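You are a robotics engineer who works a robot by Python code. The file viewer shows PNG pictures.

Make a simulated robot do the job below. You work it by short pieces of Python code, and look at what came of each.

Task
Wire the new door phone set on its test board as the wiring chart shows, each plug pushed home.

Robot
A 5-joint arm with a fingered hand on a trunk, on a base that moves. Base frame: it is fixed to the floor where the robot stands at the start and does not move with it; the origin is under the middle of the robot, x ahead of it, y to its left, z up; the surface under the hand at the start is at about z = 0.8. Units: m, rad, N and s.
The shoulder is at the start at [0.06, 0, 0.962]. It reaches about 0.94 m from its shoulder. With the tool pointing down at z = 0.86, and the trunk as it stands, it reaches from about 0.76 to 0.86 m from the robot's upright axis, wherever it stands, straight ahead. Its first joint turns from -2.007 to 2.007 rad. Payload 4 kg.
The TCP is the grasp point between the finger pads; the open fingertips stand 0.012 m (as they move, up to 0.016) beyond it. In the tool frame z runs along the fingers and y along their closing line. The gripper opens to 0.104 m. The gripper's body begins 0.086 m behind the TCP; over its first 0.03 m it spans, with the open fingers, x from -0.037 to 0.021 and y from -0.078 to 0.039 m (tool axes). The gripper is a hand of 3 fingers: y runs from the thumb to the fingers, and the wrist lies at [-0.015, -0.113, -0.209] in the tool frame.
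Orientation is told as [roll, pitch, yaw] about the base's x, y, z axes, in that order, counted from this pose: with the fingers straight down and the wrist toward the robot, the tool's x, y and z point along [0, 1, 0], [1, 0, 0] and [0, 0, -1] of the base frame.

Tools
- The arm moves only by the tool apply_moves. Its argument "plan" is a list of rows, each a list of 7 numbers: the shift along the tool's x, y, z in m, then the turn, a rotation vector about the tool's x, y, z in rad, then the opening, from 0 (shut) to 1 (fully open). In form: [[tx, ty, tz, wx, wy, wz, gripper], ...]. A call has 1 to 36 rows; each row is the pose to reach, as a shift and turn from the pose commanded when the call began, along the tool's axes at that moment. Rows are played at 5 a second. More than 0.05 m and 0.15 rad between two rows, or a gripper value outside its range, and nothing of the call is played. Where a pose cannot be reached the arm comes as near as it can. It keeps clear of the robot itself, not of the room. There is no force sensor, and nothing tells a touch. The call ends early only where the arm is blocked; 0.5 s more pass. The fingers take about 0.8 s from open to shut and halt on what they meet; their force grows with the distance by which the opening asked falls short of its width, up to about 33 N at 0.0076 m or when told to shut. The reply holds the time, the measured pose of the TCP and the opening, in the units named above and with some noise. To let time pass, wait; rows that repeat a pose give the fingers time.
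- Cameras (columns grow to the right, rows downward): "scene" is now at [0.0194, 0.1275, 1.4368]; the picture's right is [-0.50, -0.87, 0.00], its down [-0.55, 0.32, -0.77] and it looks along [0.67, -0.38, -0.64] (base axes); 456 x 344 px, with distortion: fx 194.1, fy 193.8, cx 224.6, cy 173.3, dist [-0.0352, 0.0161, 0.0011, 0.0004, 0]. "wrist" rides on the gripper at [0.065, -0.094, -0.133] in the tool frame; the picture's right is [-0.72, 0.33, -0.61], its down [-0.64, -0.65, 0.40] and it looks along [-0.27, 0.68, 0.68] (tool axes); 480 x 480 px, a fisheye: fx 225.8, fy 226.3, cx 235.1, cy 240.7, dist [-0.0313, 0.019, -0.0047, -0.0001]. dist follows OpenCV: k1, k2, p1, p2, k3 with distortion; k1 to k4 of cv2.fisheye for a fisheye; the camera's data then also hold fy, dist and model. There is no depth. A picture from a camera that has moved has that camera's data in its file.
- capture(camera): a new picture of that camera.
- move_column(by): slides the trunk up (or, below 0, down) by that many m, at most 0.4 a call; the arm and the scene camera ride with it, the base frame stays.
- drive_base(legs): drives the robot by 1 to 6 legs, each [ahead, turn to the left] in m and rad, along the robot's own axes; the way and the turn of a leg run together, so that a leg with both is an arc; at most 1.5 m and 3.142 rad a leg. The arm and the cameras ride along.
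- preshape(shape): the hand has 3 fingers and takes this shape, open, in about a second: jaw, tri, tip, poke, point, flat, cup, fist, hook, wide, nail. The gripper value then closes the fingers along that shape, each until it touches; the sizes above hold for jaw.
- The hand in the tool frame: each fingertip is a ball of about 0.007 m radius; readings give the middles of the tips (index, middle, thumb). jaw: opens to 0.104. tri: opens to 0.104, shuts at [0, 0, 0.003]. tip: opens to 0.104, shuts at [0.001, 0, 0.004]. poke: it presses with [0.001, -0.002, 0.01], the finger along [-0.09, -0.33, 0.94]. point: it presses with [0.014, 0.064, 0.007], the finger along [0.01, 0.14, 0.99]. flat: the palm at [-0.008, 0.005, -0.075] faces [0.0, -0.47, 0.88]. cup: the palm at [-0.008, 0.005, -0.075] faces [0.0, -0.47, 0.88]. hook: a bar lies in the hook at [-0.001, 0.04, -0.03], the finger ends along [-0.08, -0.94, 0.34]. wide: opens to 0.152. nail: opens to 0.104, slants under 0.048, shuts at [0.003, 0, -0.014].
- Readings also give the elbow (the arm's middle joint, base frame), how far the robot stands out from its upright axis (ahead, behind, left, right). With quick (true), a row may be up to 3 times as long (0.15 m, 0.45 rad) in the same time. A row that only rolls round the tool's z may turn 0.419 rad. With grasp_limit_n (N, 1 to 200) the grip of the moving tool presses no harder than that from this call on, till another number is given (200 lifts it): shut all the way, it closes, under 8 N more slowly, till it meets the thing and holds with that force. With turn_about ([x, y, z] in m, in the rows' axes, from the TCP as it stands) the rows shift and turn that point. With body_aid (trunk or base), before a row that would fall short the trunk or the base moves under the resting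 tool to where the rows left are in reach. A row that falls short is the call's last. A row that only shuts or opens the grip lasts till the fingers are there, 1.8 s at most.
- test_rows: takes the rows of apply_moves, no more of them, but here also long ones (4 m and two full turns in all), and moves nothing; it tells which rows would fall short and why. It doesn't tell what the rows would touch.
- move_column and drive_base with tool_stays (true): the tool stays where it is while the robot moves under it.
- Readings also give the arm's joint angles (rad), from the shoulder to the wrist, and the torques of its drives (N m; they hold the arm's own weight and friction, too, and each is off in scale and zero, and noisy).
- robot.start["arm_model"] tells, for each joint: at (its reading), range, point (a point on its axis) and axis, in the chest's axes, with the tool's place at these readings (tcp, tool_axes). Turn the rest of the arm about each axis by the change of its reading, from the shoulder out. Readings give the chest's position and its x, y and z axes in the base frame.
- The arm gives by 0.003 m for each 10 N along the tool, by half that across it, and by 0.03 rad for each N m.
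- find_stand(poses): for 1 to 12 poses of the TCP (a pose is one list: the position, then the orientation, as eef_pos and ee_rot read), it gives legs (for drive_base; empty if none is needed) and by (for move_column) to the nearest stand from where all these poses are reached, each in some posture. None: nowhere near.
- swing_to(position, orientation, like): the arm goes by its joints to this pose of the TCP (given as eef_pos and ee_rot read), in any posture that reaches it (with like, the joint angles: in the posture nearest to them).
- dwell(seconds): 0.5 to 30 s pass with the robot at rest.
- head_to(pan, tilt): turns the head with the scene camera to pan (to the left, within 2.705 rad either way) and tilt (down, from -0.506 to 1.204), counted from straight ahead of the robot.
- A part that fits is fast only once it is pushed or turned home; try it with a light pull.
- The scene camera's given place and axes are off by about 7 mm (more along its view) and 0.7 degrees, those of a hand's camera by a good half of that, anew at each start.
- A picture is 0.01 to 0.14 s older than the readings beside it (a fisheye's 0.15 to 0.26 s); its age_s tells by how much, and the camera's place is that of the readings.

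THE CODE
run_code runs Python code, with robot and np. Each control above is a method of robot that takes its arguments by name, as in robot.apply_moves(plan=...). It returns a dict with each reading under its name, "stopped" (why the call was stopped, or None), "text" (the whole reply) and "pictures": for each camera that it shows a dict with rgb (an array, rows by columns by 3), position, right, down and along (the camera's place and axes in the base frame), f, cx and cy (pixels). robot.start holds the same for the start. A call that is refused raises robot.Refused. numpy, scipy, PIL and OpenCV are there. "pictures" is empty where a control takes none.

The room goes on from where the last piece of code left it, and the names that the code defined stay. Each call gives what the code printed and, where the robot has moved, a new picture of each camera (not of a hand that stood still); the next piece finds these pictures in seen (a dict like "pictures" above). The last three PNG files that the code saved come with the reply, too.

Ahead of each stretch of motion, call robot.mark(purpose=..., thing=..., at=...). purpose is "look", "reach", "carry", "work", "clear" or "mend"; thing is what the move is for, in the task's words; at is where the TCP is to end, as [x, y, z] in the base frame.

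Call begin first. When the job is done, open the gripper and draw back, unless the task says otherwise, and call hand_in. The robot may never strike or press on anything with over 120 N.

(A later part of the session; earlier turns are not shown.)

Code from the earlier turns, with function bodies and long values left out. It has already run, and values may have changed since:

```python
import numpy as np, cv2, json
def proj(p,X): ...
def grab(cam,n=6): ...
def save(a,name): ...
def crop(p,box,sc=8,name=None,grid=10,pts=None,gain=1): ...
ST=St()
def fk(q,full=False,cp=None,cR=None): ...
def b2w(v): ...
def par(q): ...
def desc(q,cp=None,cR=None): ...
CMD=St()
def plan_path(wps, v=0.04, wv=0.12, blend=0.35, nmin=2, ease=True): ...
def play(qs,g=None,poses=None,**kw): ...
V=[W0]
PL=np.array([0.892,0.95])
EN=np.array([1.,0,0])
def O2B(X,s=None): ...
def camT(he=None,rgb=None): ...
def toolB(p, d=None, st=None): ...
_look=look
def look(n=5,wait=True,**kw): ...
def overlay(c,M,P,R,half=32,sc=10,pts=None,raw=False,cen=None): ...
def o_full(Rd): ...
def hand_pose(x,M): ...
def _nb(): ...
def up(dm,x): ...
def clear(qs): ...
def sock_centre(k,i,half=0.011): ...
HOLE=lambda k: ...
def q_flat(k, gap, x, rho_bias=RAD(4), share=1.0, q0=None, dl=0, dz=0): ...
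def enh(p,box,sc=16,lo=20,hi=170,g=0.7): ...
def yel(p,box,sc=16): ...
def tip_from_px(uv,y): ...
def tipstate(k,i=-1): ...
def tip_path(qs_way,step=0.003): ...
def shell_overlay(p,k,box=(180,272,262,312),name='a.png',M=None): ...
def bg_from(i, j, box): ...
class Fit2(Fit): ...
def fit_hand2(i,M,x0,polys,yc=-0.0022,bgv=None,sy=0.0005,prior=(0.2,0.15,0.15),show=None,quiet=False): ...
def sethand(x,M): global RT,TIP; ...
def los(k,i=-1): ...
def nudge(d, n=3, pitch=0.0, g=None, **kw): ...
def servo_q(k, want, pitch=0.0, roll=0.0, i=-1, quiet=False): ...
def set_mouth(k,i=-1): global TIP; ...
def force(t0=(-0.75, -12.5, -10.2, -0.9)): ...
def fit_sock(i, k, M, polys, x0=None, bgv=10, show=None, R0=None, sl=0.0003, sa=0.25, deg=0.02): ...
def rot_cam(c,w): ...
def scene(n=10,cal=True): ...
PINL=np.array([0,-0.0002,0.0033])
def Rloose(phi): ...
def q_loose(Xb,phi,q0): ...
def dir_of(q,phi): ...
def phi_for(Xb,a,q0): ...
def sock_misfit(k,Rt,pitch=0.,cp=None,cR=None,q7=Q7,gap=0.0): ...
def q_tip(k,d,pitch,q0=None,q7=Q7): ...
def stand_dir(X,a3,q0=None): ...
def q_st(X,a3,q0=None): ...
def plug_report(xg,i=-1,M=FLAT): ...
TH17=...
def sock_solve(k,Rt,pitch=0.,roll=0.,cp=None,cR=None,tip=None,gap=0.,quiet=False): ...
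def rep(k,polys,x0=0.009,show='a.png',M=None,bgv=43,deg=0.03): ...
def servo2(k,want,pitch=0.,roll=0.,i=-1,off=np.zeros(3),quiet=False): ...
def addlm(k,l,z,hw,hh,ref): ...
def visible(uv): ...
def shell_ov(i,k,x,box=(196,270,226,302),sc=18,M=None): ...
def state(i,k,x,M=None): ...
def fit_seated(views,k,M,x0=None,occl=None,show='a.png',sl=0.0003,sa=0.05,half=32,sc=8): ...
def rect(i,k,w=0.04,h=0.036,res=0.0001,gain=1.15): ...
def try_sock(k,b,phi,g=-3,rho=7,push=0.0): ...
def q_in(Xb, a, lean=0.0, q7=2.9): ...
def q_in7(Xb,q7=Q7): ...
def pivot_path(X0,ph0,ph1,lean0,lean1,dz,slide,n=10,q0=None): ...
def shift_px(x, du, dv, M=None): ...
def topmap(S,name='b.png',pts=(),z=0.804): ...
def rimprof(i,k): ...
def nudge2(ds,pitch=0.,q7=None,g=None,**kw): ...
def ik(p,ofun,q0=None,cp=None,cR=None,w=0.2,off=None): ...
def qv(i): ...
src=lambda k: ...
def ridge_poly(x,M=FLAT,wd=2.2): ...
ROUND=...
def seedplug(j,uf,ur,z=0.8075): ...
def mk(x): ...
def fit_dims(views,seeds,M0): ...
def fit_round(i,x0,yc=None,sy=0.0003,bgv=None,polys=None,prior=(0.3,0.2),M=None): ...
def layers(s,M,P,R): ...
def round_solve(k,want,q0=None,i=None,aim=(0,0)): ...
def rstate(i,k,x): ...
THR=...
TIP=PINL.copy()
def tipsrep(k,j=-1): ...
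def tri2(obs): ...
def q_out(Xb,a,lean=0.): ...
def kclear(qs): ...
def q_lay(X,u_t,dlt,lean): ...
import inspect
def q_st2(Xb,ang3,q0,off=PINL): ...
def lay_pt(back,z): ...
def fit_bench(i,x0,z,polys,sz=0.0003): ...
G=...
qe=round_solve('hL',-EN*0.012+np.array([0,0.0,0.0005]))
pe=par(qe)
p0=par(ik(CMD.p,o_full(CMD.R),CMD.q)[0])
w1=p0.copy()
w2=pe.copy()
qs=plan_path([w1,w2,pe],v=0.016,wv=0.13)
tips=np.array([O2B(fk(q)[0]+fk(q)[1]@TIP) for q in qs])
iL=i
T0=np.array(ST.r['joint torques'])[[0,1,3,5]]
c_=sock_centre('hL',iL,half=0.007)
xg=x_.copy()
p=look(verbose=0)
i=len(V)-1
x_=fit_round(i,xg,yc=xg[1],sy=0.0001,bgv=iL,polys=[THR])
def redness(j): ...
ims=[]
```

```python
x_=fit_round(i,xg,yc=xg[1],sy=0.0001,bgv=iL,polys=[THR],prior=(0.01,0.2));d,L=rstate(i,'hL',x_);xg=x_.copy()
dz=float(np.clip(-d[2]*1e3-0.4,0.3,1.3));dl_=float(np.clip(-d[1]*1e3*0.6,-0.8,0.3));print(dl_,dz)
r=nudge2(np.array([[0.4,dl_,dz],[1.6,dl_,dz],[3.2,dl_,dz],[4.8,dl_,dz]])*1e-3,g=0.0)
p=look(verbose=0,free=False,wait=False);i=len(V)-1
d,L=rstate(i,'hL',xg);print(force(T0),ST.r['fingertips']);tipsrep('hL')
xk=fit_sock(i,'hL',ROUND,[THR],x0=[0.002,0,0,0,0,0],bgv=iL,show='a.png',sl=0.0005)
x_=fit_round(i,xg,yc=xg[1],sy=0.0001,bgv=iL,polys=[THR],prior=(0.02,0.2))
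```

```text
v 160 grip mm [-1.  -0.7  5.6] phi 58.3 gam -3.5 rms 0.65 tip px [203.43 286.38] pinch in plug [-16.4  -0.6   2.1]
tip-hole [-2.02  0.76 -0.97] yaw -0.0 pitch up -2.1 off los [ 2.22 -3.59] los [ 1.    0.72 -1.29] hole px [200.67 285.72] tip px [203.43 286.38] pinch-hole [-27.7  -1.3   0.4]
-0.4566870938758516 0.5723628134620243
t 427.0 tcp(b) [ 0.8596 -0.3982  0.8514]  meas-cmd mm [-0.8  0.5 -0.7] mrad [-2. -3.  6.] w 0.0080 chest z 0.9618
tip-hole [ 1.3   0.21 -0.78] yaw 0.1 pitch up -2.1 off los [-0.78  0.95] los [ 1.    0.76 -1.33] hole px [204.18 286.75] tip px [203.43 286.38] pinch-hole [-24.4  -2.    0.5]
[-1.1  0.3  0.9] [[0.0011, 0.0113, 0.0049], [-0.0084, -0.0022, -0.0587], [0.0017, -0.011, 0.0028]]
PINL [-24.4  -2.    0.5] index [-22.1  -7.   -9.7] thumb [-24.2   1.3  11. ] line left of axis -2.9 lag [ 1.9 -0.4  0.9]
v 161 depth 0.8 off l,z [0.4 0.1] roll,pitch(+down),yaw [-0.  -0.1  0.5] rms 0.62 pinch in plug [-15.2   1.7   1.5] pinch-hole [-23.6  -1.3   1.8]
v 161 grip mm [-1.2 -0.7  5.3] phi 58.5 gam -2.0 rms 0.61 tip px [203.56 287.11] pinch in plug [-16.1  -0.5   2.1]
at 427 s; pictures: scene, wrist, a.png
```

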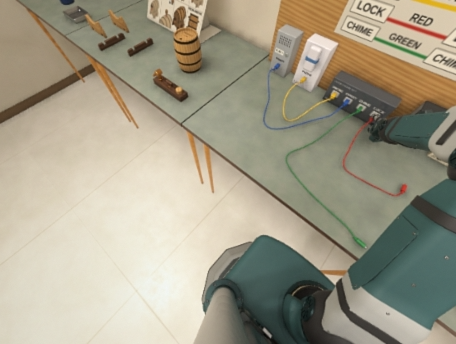

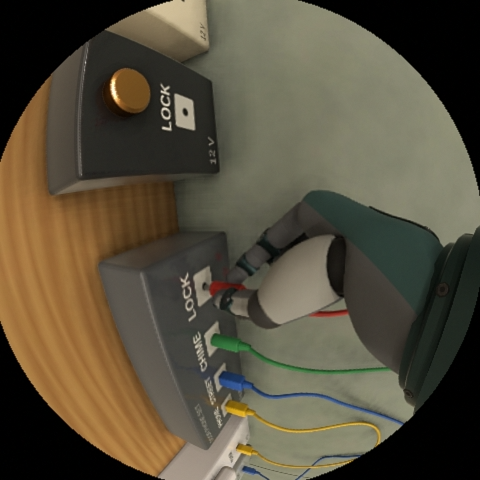

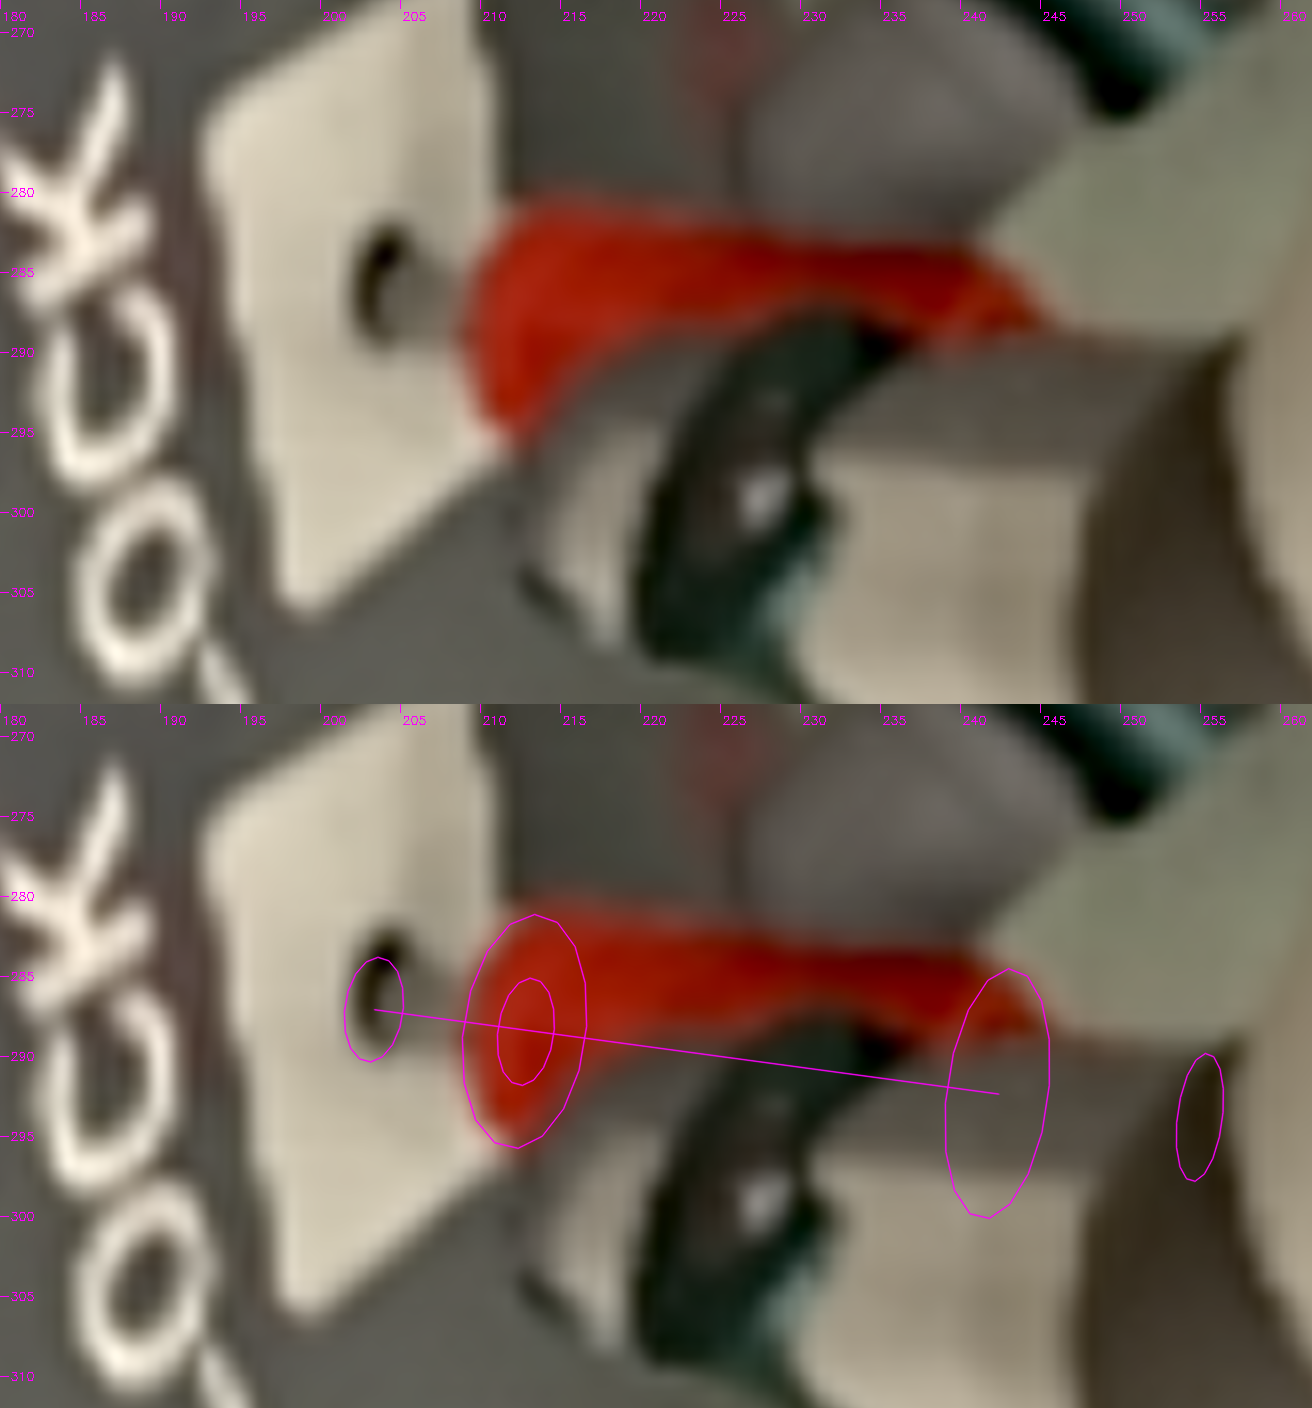

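```python
TIP=PINL.copy()
r=nudge2(np.array([[1.4,0.1,0.1],[2.8,0.4,0.1],[4.2,0.8,0.1]])*1e-3,g=0.0)
p=look(verbose=0,free=False,wait=False);i=len(V)-1
print(force(T0),ST.r['fingertips']);tipsrep('hL')
xk=fit_sock(i,'hL',ROUND,[THR],x0=[0.004,0,0,0,0,0],bgv=iL,show='a.png',sl=0.0002)
x_=fit_round(i,xg,yc=xg[1],sy=0.0001,bgv=iL,polys=[THR],prior=(0.02,0.2))
```

```text
t 428.1 tcp(b) [ 0.8624 -0.3982  0.8515]  meas-cmd mm [-2.2 -0.3 -0.7] mrad [-2.  4.  1.] w 0.0098 chest z 0.9618
[1.5 2.2 0.1] [[0.0033, 0.007, 0.0033], [-0.0084, -0.0022, -0.0587], [0.001, -0.0071, 0.001]]
PINL [-20.5  -2.    0.4] index [-18.6  -7.7  -4.8] thumb [-22.1  -0.9   7.5] line left of axis -4.4 lag [2.2 0.5 1.1]
v 162 depth 2.9 off l,z [ 0. -0.] roll,pitch(+down),yaw [-0.   1.2  1. ] rms 0.76 pinch in plug [-13.5   1.3   1.1] pinch-hole [-19.8  -1.4   1.7]
v 162 grip mm [-2.  -0.7  4.3] phi 63.0 gam -5.2 rms 0.85 tip px [206.53 287.47] pinch in plug [-14.9  -0.5   2.2]
at 428 s; pictures: scene, wrist, a.png
```

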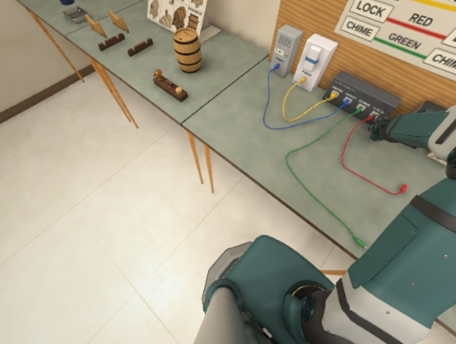

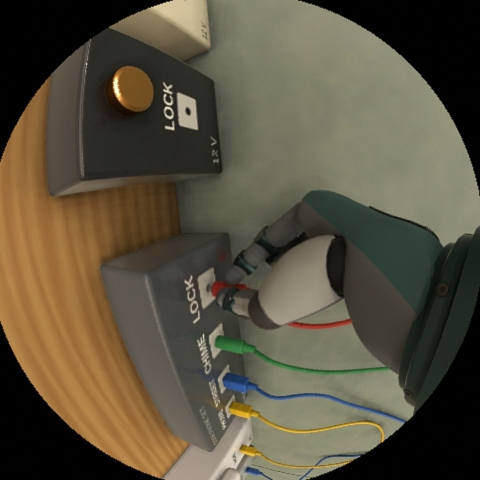

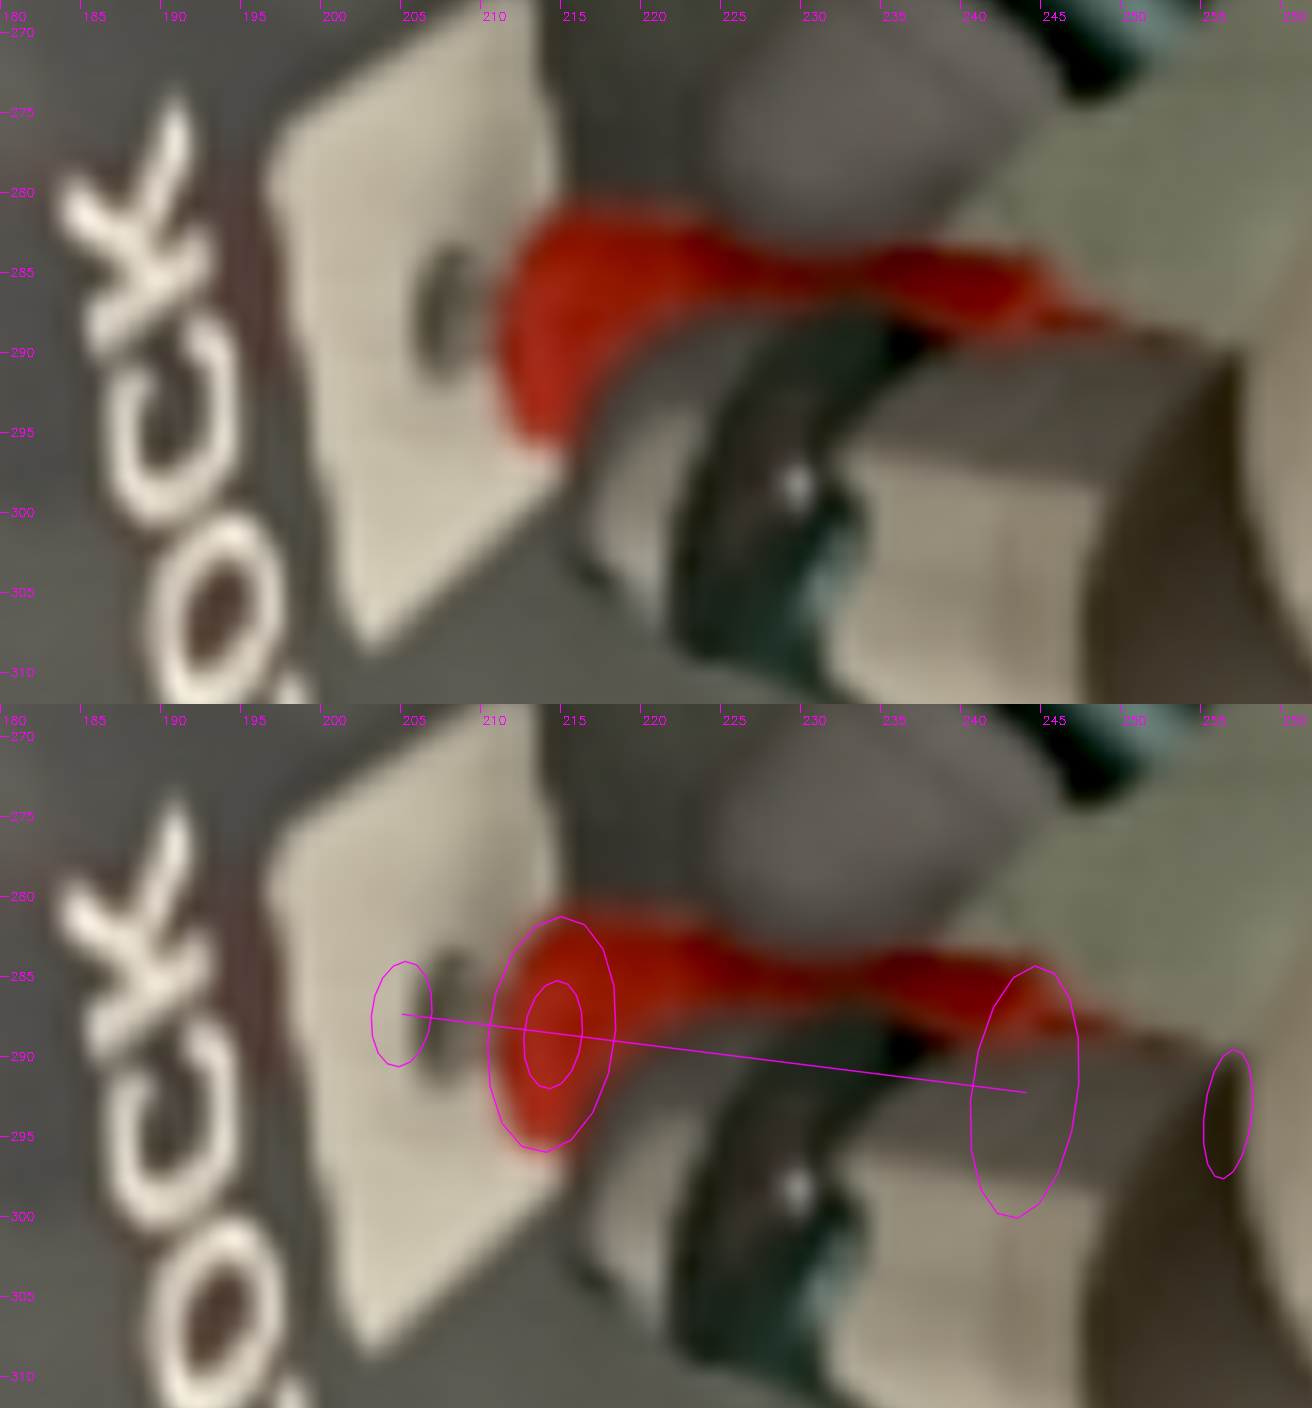

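```python
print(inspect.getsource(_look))
for k in range(3):
    r=robot.capture(camera='wrist');print(r['t'],r['fingertips'],r['width'],r['joint torques'])
pic=r['pictures']['wrist']
save(enh(dict(rgb=np.asarray(pic['rgb'],np.float32)),(190,258,270,320),sc=12,lo=0,hi=200),'a.png')
```

```text
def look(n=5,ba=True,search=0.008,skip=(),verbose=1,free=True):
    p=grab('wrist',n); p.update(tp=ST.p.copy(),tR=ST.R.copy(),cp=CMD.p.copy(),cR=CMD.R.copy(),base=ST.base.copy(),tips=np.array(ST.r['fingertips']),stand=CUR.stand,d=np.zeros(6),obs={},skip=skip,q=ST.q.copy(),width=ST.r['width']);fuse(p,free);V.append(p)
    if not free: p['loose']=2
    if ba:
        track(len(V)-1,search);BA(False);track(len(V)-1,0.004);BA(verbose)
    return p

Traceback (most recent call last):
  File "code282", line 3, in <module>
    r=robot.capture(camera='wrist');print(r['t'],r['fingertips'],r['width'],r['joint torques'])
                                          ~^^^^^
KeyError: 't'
at 428 s; pictures: none, as the robot has not moved
```

```python
print(r.keys(),r['text'][:400])
pic=r['pictures']['wrist'];print({k:v for k,v in pic.items() if k in('age_s',)})
pp=grab('wrist',5)
save(enh(pp,(190,258,270,320),sc=12,lo=0,hi=200),'a.png')
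print(ST.r['text'])
```

```text
dict_keys(['stopped', 'text', 'taken', 'pictures']) taken
{'age_s': 0.209}
t: 428.1
eef_pos: [0.9498, 0.0135, 0.8515]
ee_rot: [1.047, 1.113, -1.089]
width: 0.0098
shape: tip
fingertips: [[0.0033, 0.007, 0.0033], [-0.0084, -0.0022, -0.0587], [0.001, -0.0071, 0.001]]
joint angles: [-0.202, 0.627, 0.0, 1.717, 0.0, 0.024, 2.562]
joint torques: [-1.83, -11.43, 0.46, -11.37, 0.15, -1.05, -0.09]
elbow: [0.5697, -0.262, 1.2161]
joints allow a turn about the tool's z of: [0.0, 0.0]
trunk travel left (down, up): [-0.475, 0.515]
robot x, y, heading: [0.3282, -0.4205, 0.415]
stands out: [0.761, 0.286, 0.326, 0.326]
chest position: [0.3264, -0.4195, 0.9618]
chest axes: [[0.9156, 0.4021, 0.0001], [-0.4021, 0.9156, 0.0], [0.0, -0.0001, 1.0]]
head pan, tilt: [0.752, 1.101]
at 428 s; pictures: a.png
```

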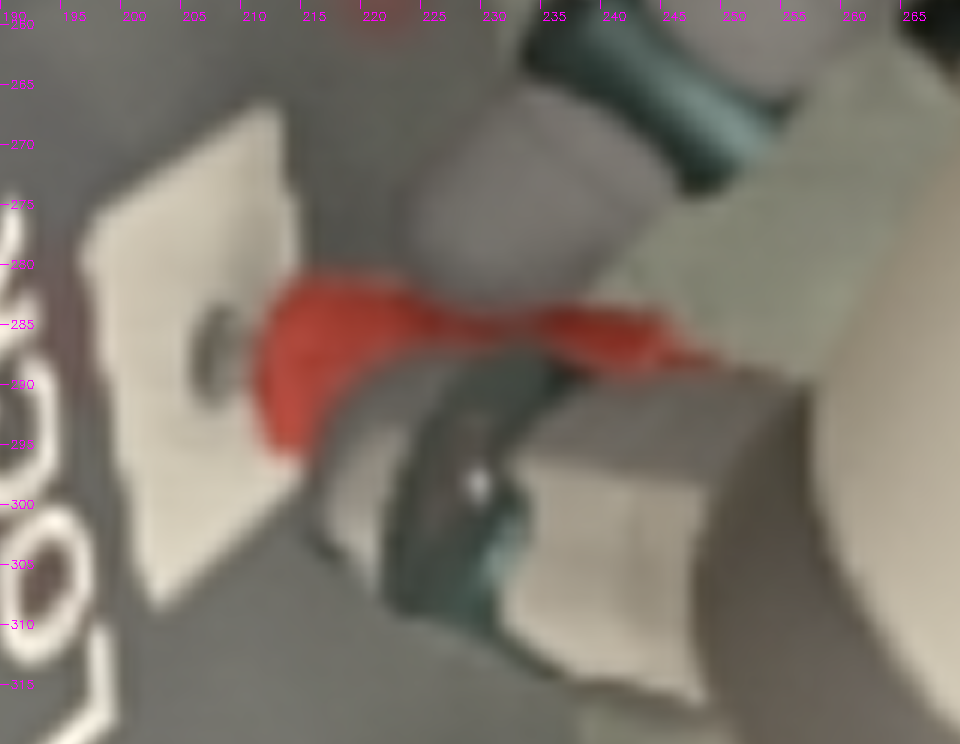

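```python
c=camT();ims=[]
for j in (159,161,162,131):
    box=(196,258,256,316);im=enh(V[j],box,sc=6,lo=0,hi=170);t=V[j]['tips']
    for k,rad in ((0,0.007),(2,0.008)):
        uv=(proj(c,t[k])[0]-box[:2])*6;rr=226*rad/np.linalg.norm(t[k]-c['position'])*6
        cv2.circle(im,tuple(uv.astype(int)),int(rr),(0,255,255),1,cv2.LINE_AA)
    ims.append(im);print(j,V[j]['width'],t[0],t[2])
save(np.hstack(ims),'a.png')
S=scene();save(crop(S,(345,95,405,145),14,gain=1.4),'b.png')
```

```text
159 0.0082 [0.0023 0.0096 0.0029] [ 0.0011 -0.0121  0.0026]
161 0.008 [0.0011 0.0113 0.0049] [ 0.0017 -0.011   0.0028]
162 0.0098 [0.0033 0.007  0.0033] [ 0.001  -0.0071  0.001 ]
131 0.007 [0.0019 0.0063 0.0037] [ 0.0017 -0.004   0.0012]
at 428 s; pictures: a.png, b.png
```

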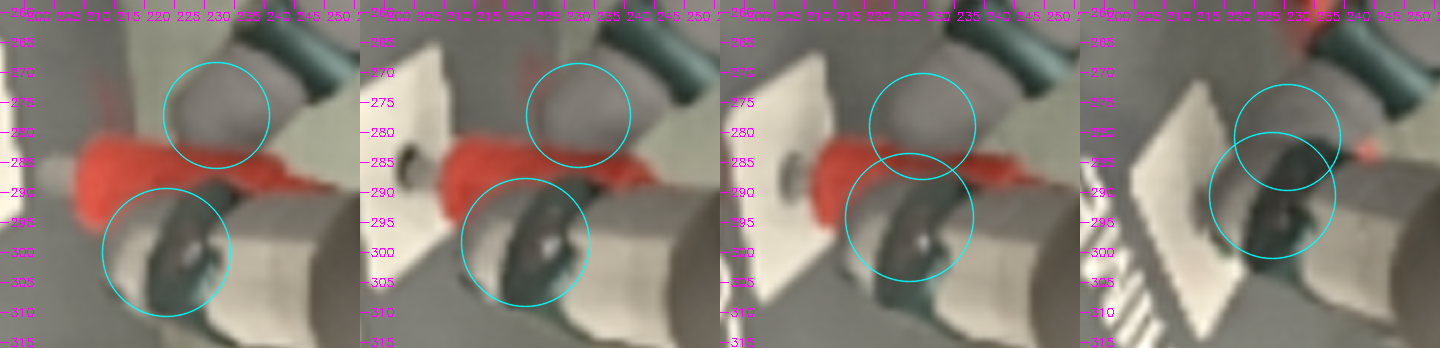

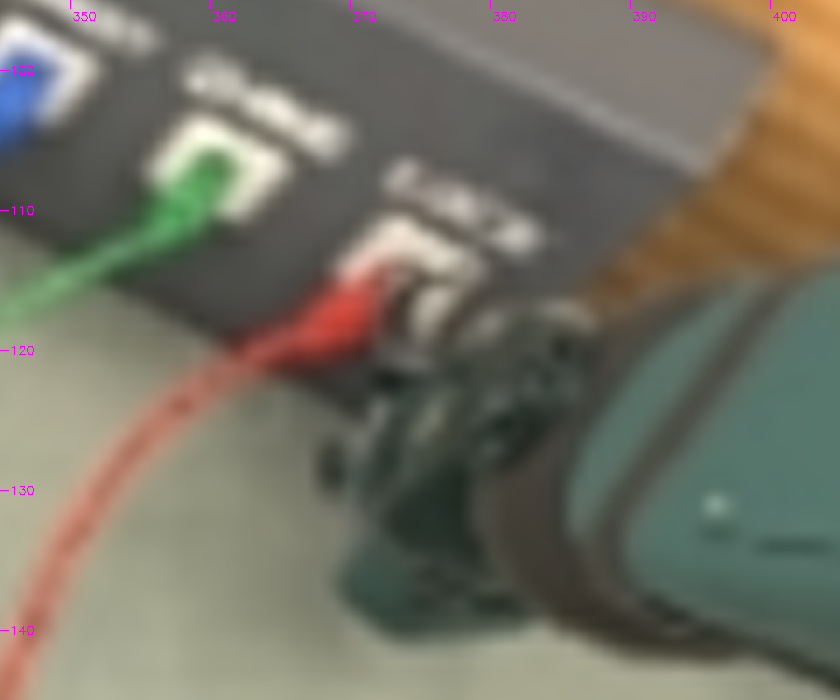

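```python
robot.mark(purpose='mend',thing='second red plug: ease the slipping pinch',at=list(map(float,ST.p)))
r=nudge2(np.array([[-1.0,0.3,0],[-1.5,0.5,0]])*1e-3,g=[0.15,0.15],grasp_limit_n=2)
p=look(verbose=0,free=False,wait=False);i=len(V)-1
print(force(T0),ST.r['fingertips']);tipsrep('hL')
save(enh(p,(190,258,270,330),sc=12,lo=0,hi=200),'a.png')
```

```text
t 429.1 tcp(b) [ 0.862  -0.3965  0.8525]  meas-cmd mm [-1.1  0.9  0.3] mrad [0. 3. 2.] w 0.0166 chest z 0.9618
[-0.5  0.5  0. ] [[0.0004, 0.0172, 0.0041], [-0.0096, -0.0039, -0.0504], [0.0, -0.0172, 0.0037]]
PINL [-20.4  -0.    1.6] index [-19.2  -7.6 -14.1] thumb [-20.5   7.6  16.8] line left of axis -0.6 lag [ 0.6 -1.  -0.1]
at 430 s; pictures: scene, wrist, a.png
```

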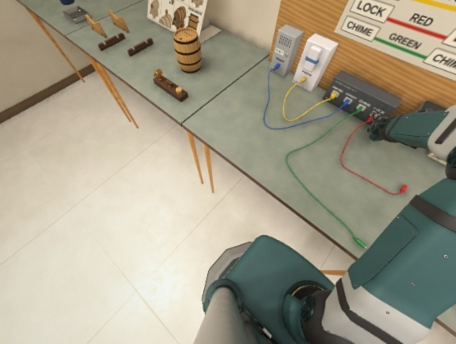

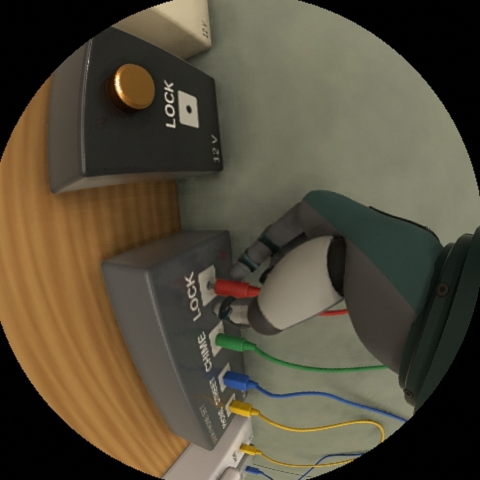

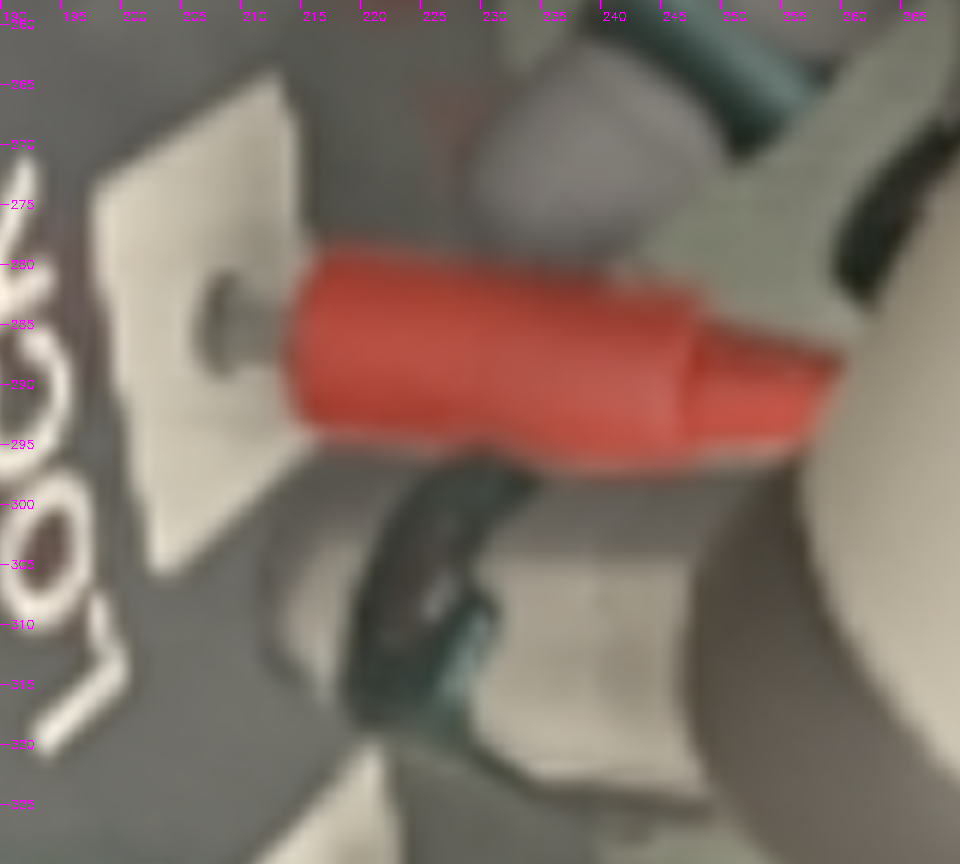

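```python
xk=fit_sock(i,'hL',ROUND,[TH17],x0=[0.002,0,0,0,0,0],bgv=iL,show='b.png',sl=0.0001,deg=0.3)
xk2=fit_sock(i,'hL',ROUND,[TH17],x0=[0.002,0,0,0,0,0],bgv=iL,show=None,sl=0.0001,deg=0.02)
tp,tR=toolB(V[-1]);cur=tp+tR@PINL-HOLE('hL')
dl=np.array([xk2[0]-0.0093-0.0185,0.0012,0.0002])-cur;print(cur*1e3,dl*1e3)
```

```text
v 163 depth 0.9 off l,z [-0. -0.] roll,pitch(+down),yaw [-0.2 -0.3 -1.4] rms 0.36 pinch in plug [-11.2   3.   -0.1] pinch-hole [-19.7   0.6   2.8]
v 163 depth 0.7 off l,z [-0. -0.] roll,pitch(+down),yaw [-0.2  0.4 -1. ] rms 0.36 pinch in plug [-11.1   2.7  -0.3] pinch-hole [-19.7   0.6   2.8]
[-20.44281871  -0.0332029    1.58922374] [-6.65268896  1.2332029  -1.38922374]
at 430 s; pictures: b.png
```

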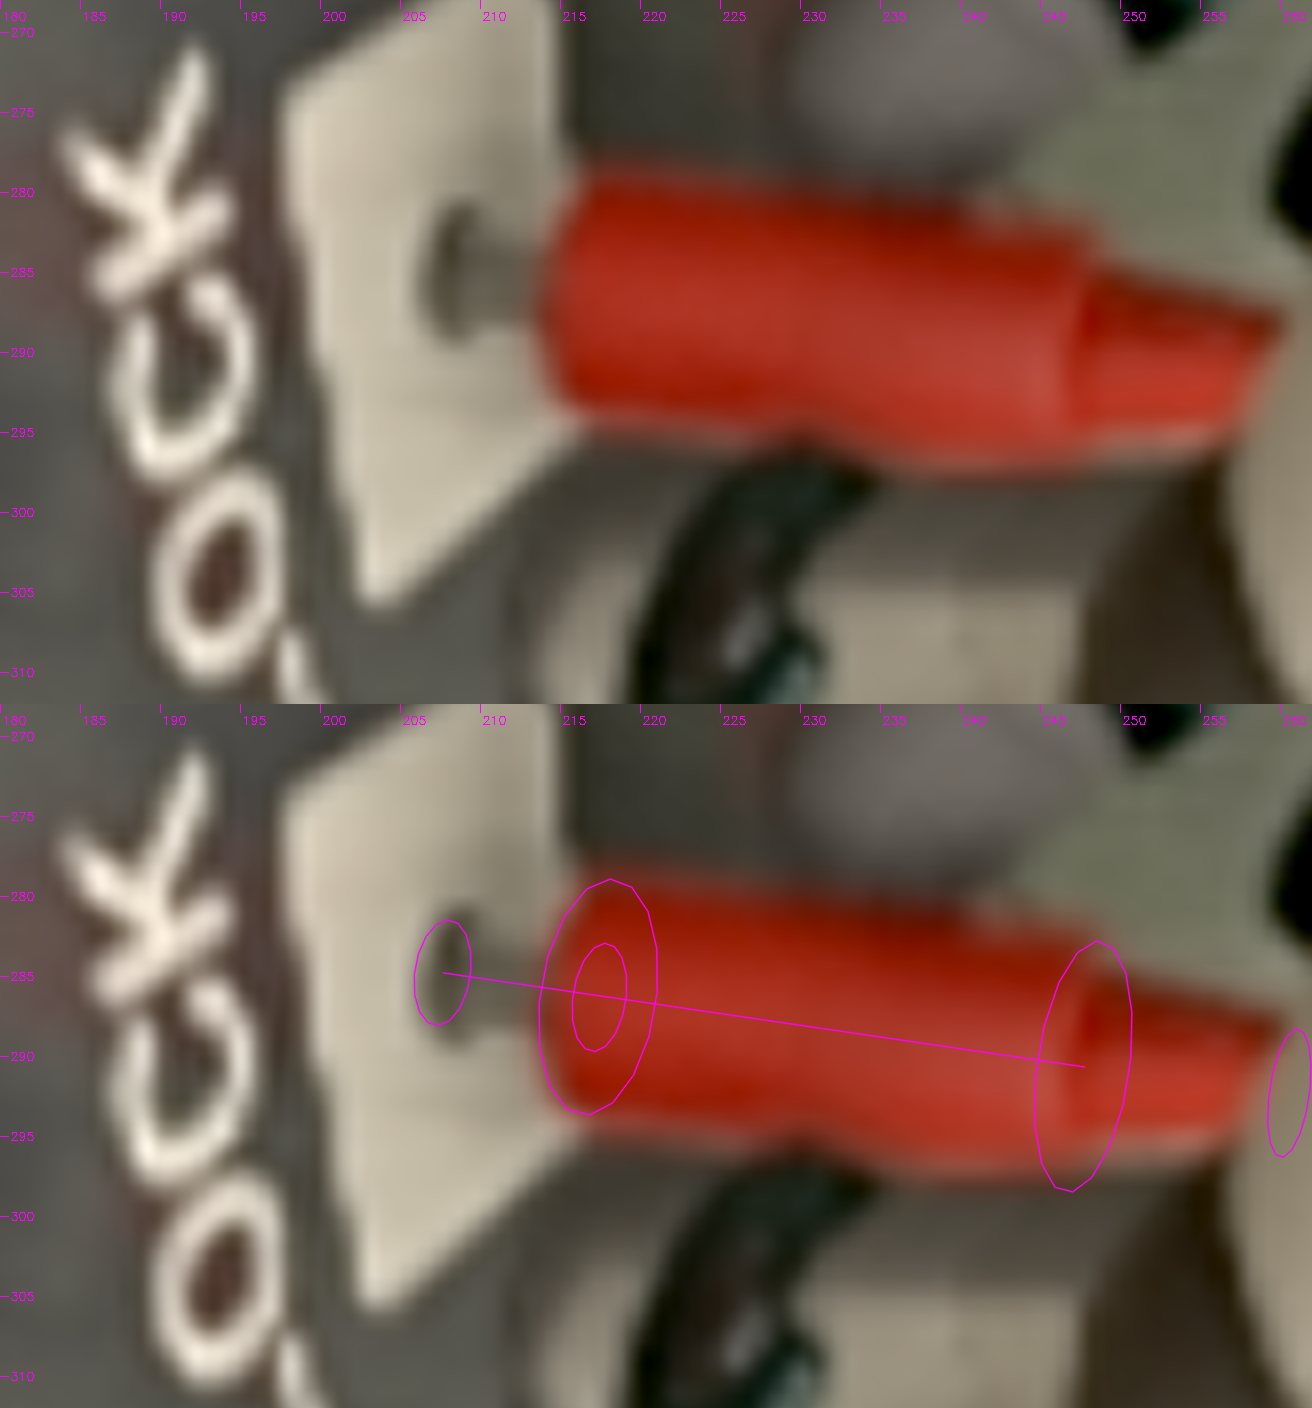

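```python
robot.mark(purpose='work',thing='second red plug home in hub LOCK',at=list(map(float,ST.p+b2w(EN*0.002))))
dl=np.array([-6.0,1.0,-2.0])*1e-3
r=nudge2([dl*0.55,dl],g=[0.165,0.165])
p=look(verbose=0,free=False,wait=False);i=len(V)-1
print(force(T0),ST.r['fingertips']);tipsrep('hL')
xk2=fit_sock(i,'hL',ROUND,[TH17],x0=[0.001,0,0,0,0,0],bgv=iL,show='a.png',sl=0.0001,deg=0.02)
```

```text
t 430.3 tcp(b) [ 0.8566 -0.3971  0.8491]  meas-cmd mm [-0.5 -0.8 -1.1] mrad [0. 3. 0.] w 0.0180 chest z 0.9618
[-0.7  0.4  0.3] [[-0.0004, 0.0164, 0.0039], [-0.0095, -0.0045, -0.0468], [0.0, -0.0172, 0.0037]]
PINL [-24.4  -0.7  -0.2] index [-23.7  -7.4 -15.4] thumb [-24.4   6.9  15. ] line left of axis -0.2 lag [-1.4  0.7 -0.3]
v 164 depth 0.2 off l,z [-0. -0.] roll,pitch(+down),yaw [-0.1  0.4 -0.8] rms 0.44 pinch in plug [-14.5   0.9   0.4] pinch-hole [-23.6  -0.1   1.1]
at 430 s; pictures: scene, wrist, a.png
```

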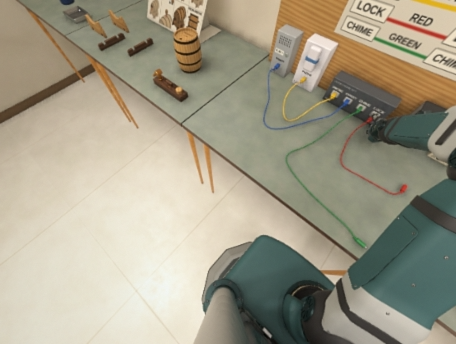

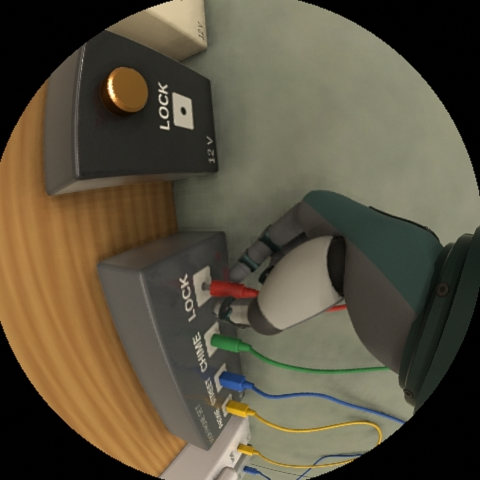

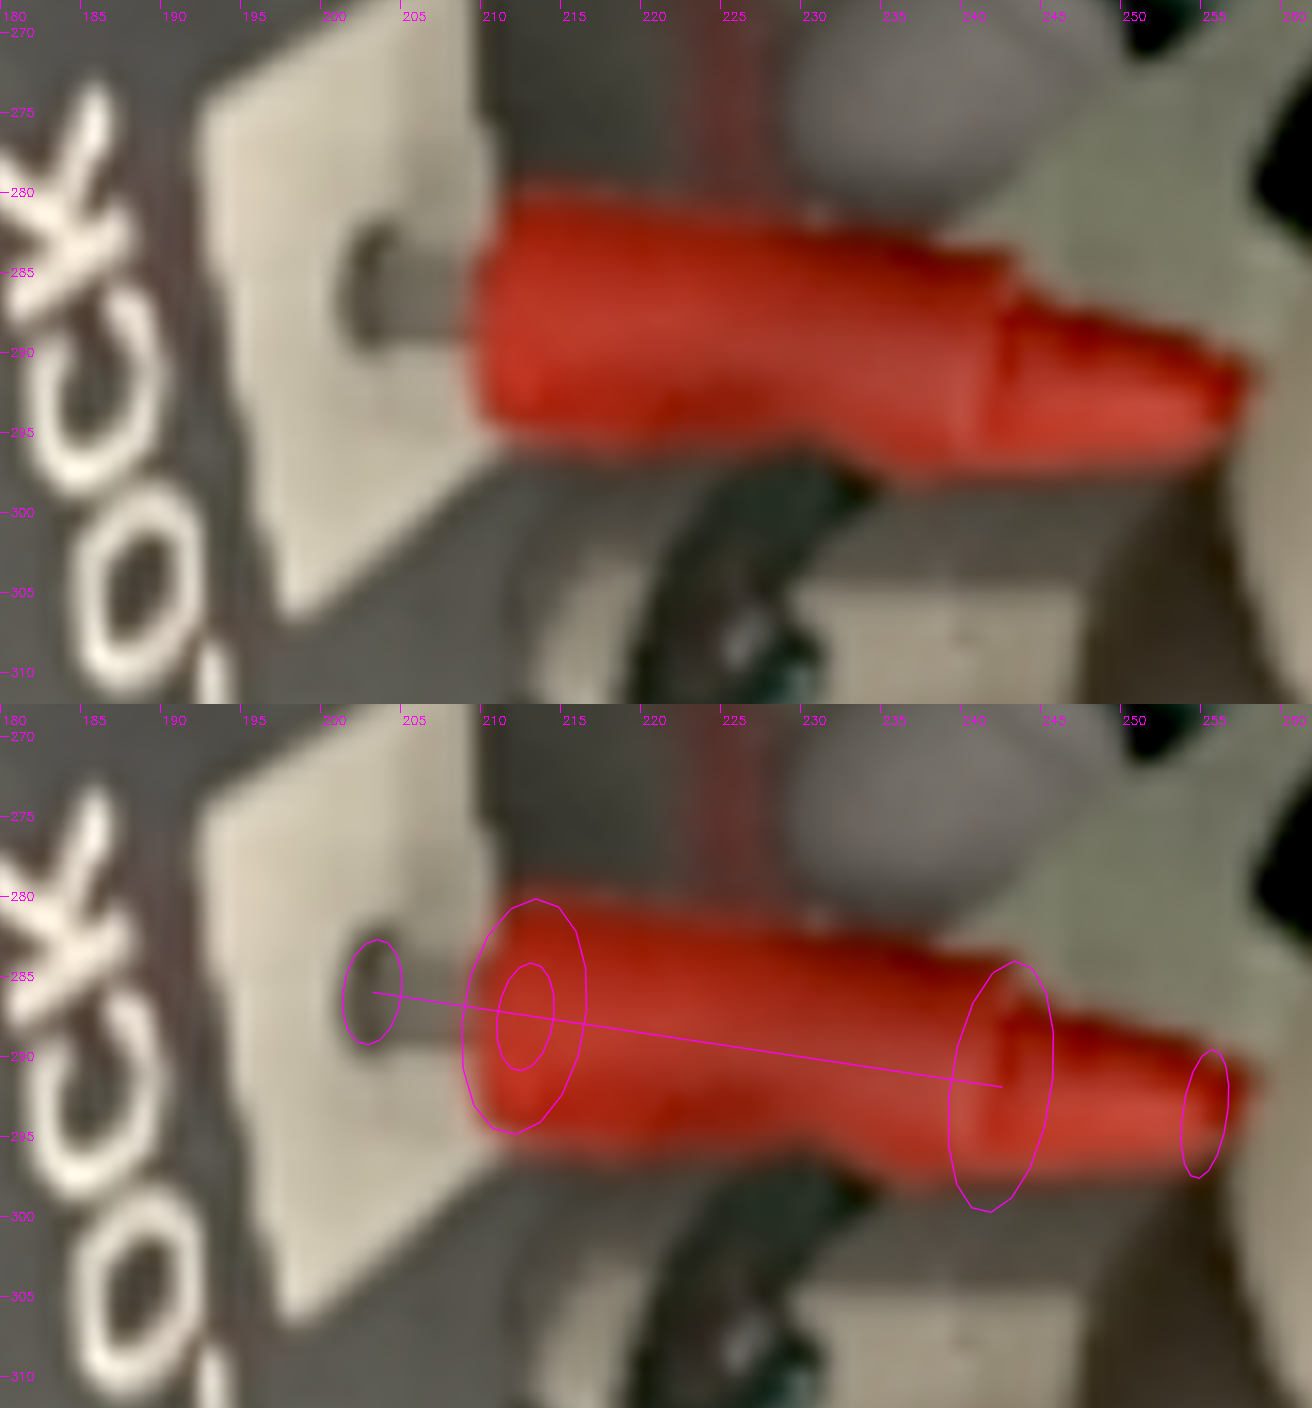

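```python
dl=np.array([0.8,0.9,-0.1])*1e-3
r=nudge2([dl,dl],g=[0.145,0.0],grasp_limit_n=200)
p=look(verbose=0,free=False,wait=False);i=len(V)-1
print(force(T0),ST.r['fingertips']);tipsrep('hL')
xk2=fit_sock(i,'hL',ROUND,[THR],x0=[0.001,0,0,0,0,0],bgv=iL,show='a.png',sl=0.0001,deg=0.02)
```

```text
t 431.3 tcp(b) [ 0.8579 -0.394   0.8491]  meas-cmd mm [-0.1  1.4 -1. ] mrad [1. 4. 1.] w 0.0064 chest z 0.9618
[-1.4  0.2  0.7] [[0.0016, 0.0064, 0.0035], [-0.0085, -0.0037, -0.0504], [-0.0001, -0.0064, 0.0005]]
PINL [-25.4   1.2  -1.8] index [-24.2  -2.8  -7.1] thumb [-28.    2.6   4.4] line left of axis 0.5 lag [ 0.4 -0.4  1.2]
v 165 depth -4.2 off l,z [-0. -0.] roll,pitch(+down),yaw [-1.6 -2.6  6.7] rms 0.94 pinch in plug [-10.8   0.7  -4.8] pinch-hole [-24.7   1.9  -0.5]
at 432 s; pictures: scene, wrist, a.png
```

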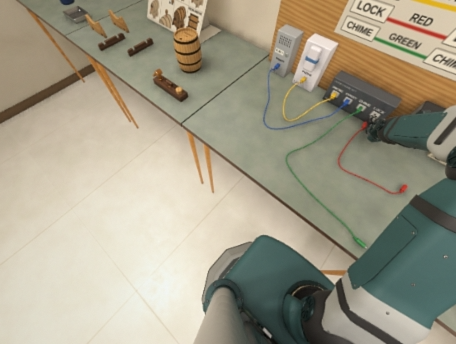

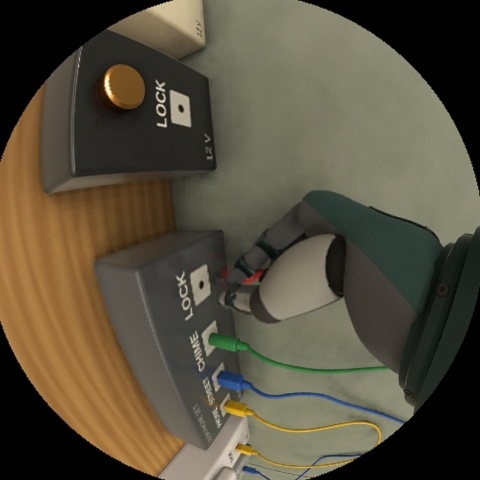

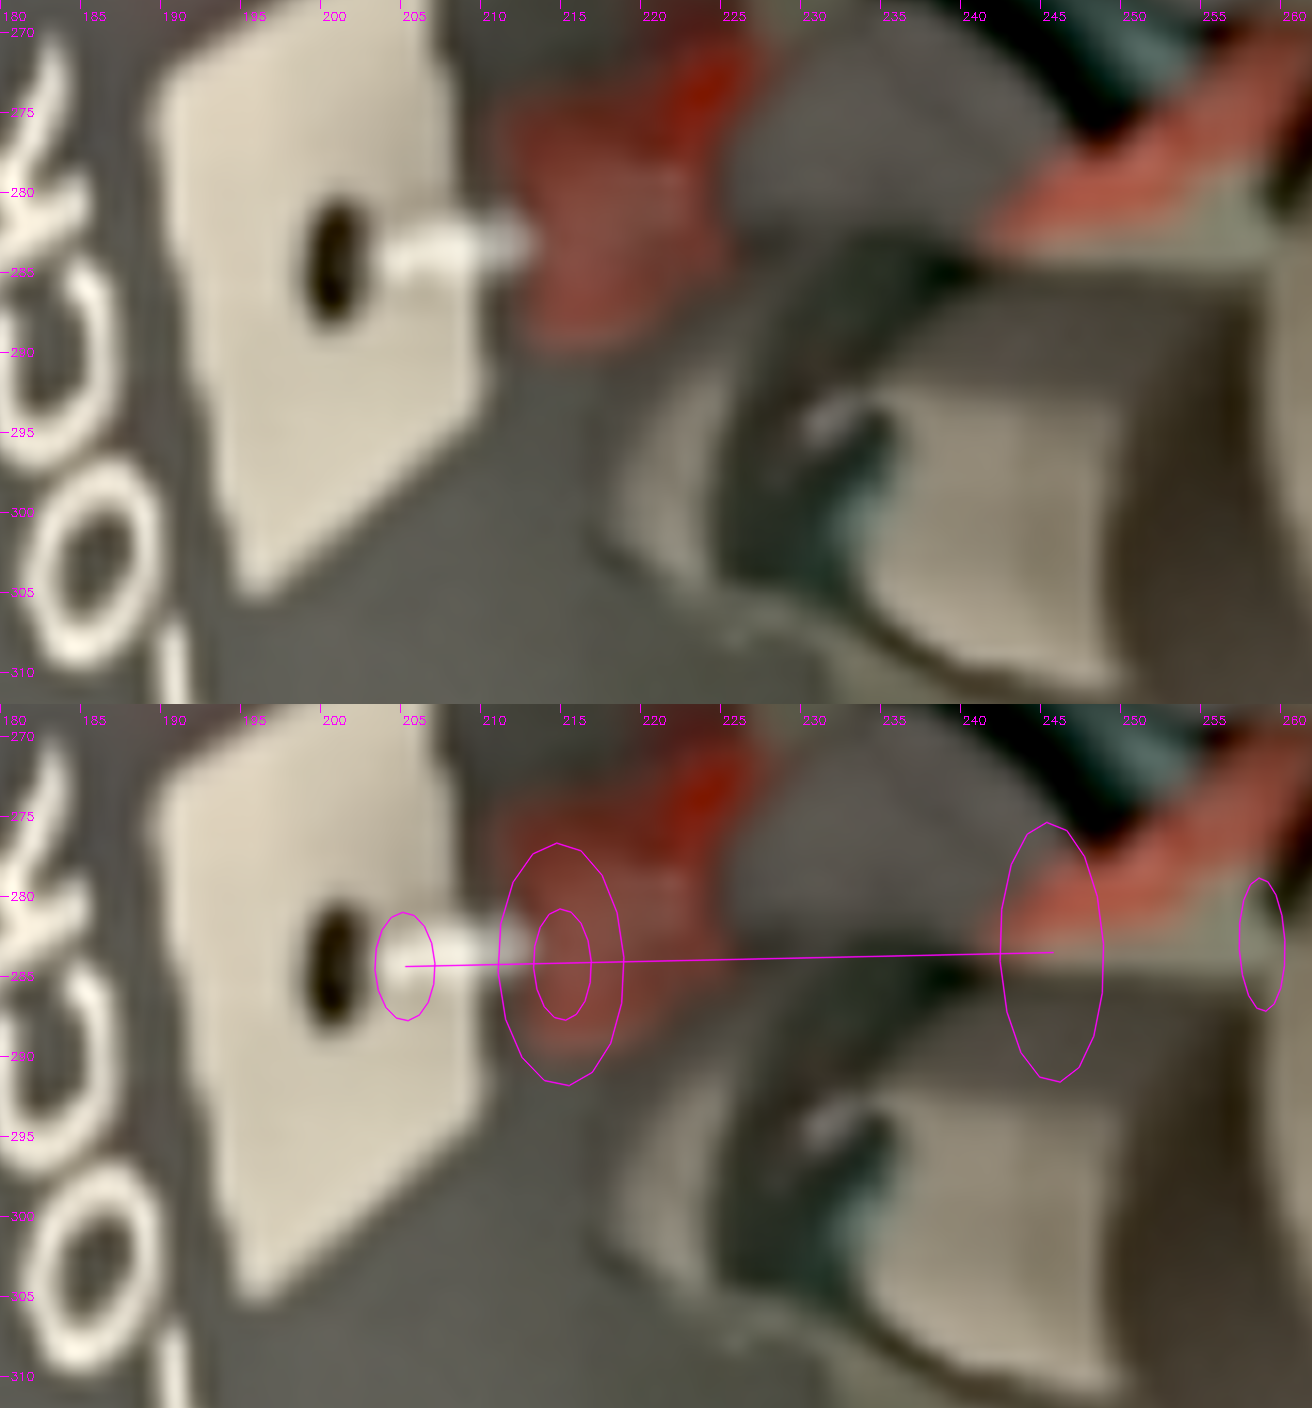

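```python
S=scene();topmap(S)
save(crop(S,(330,95,430,205),8,gain=1.3),'a.png')
pp=grab('wrist',5);save(crop(pp,(170,200,330,350),6,gain=1.5),'c.png')
```

```text
at 432 s; pictures: b.png, a.png, c.png
```

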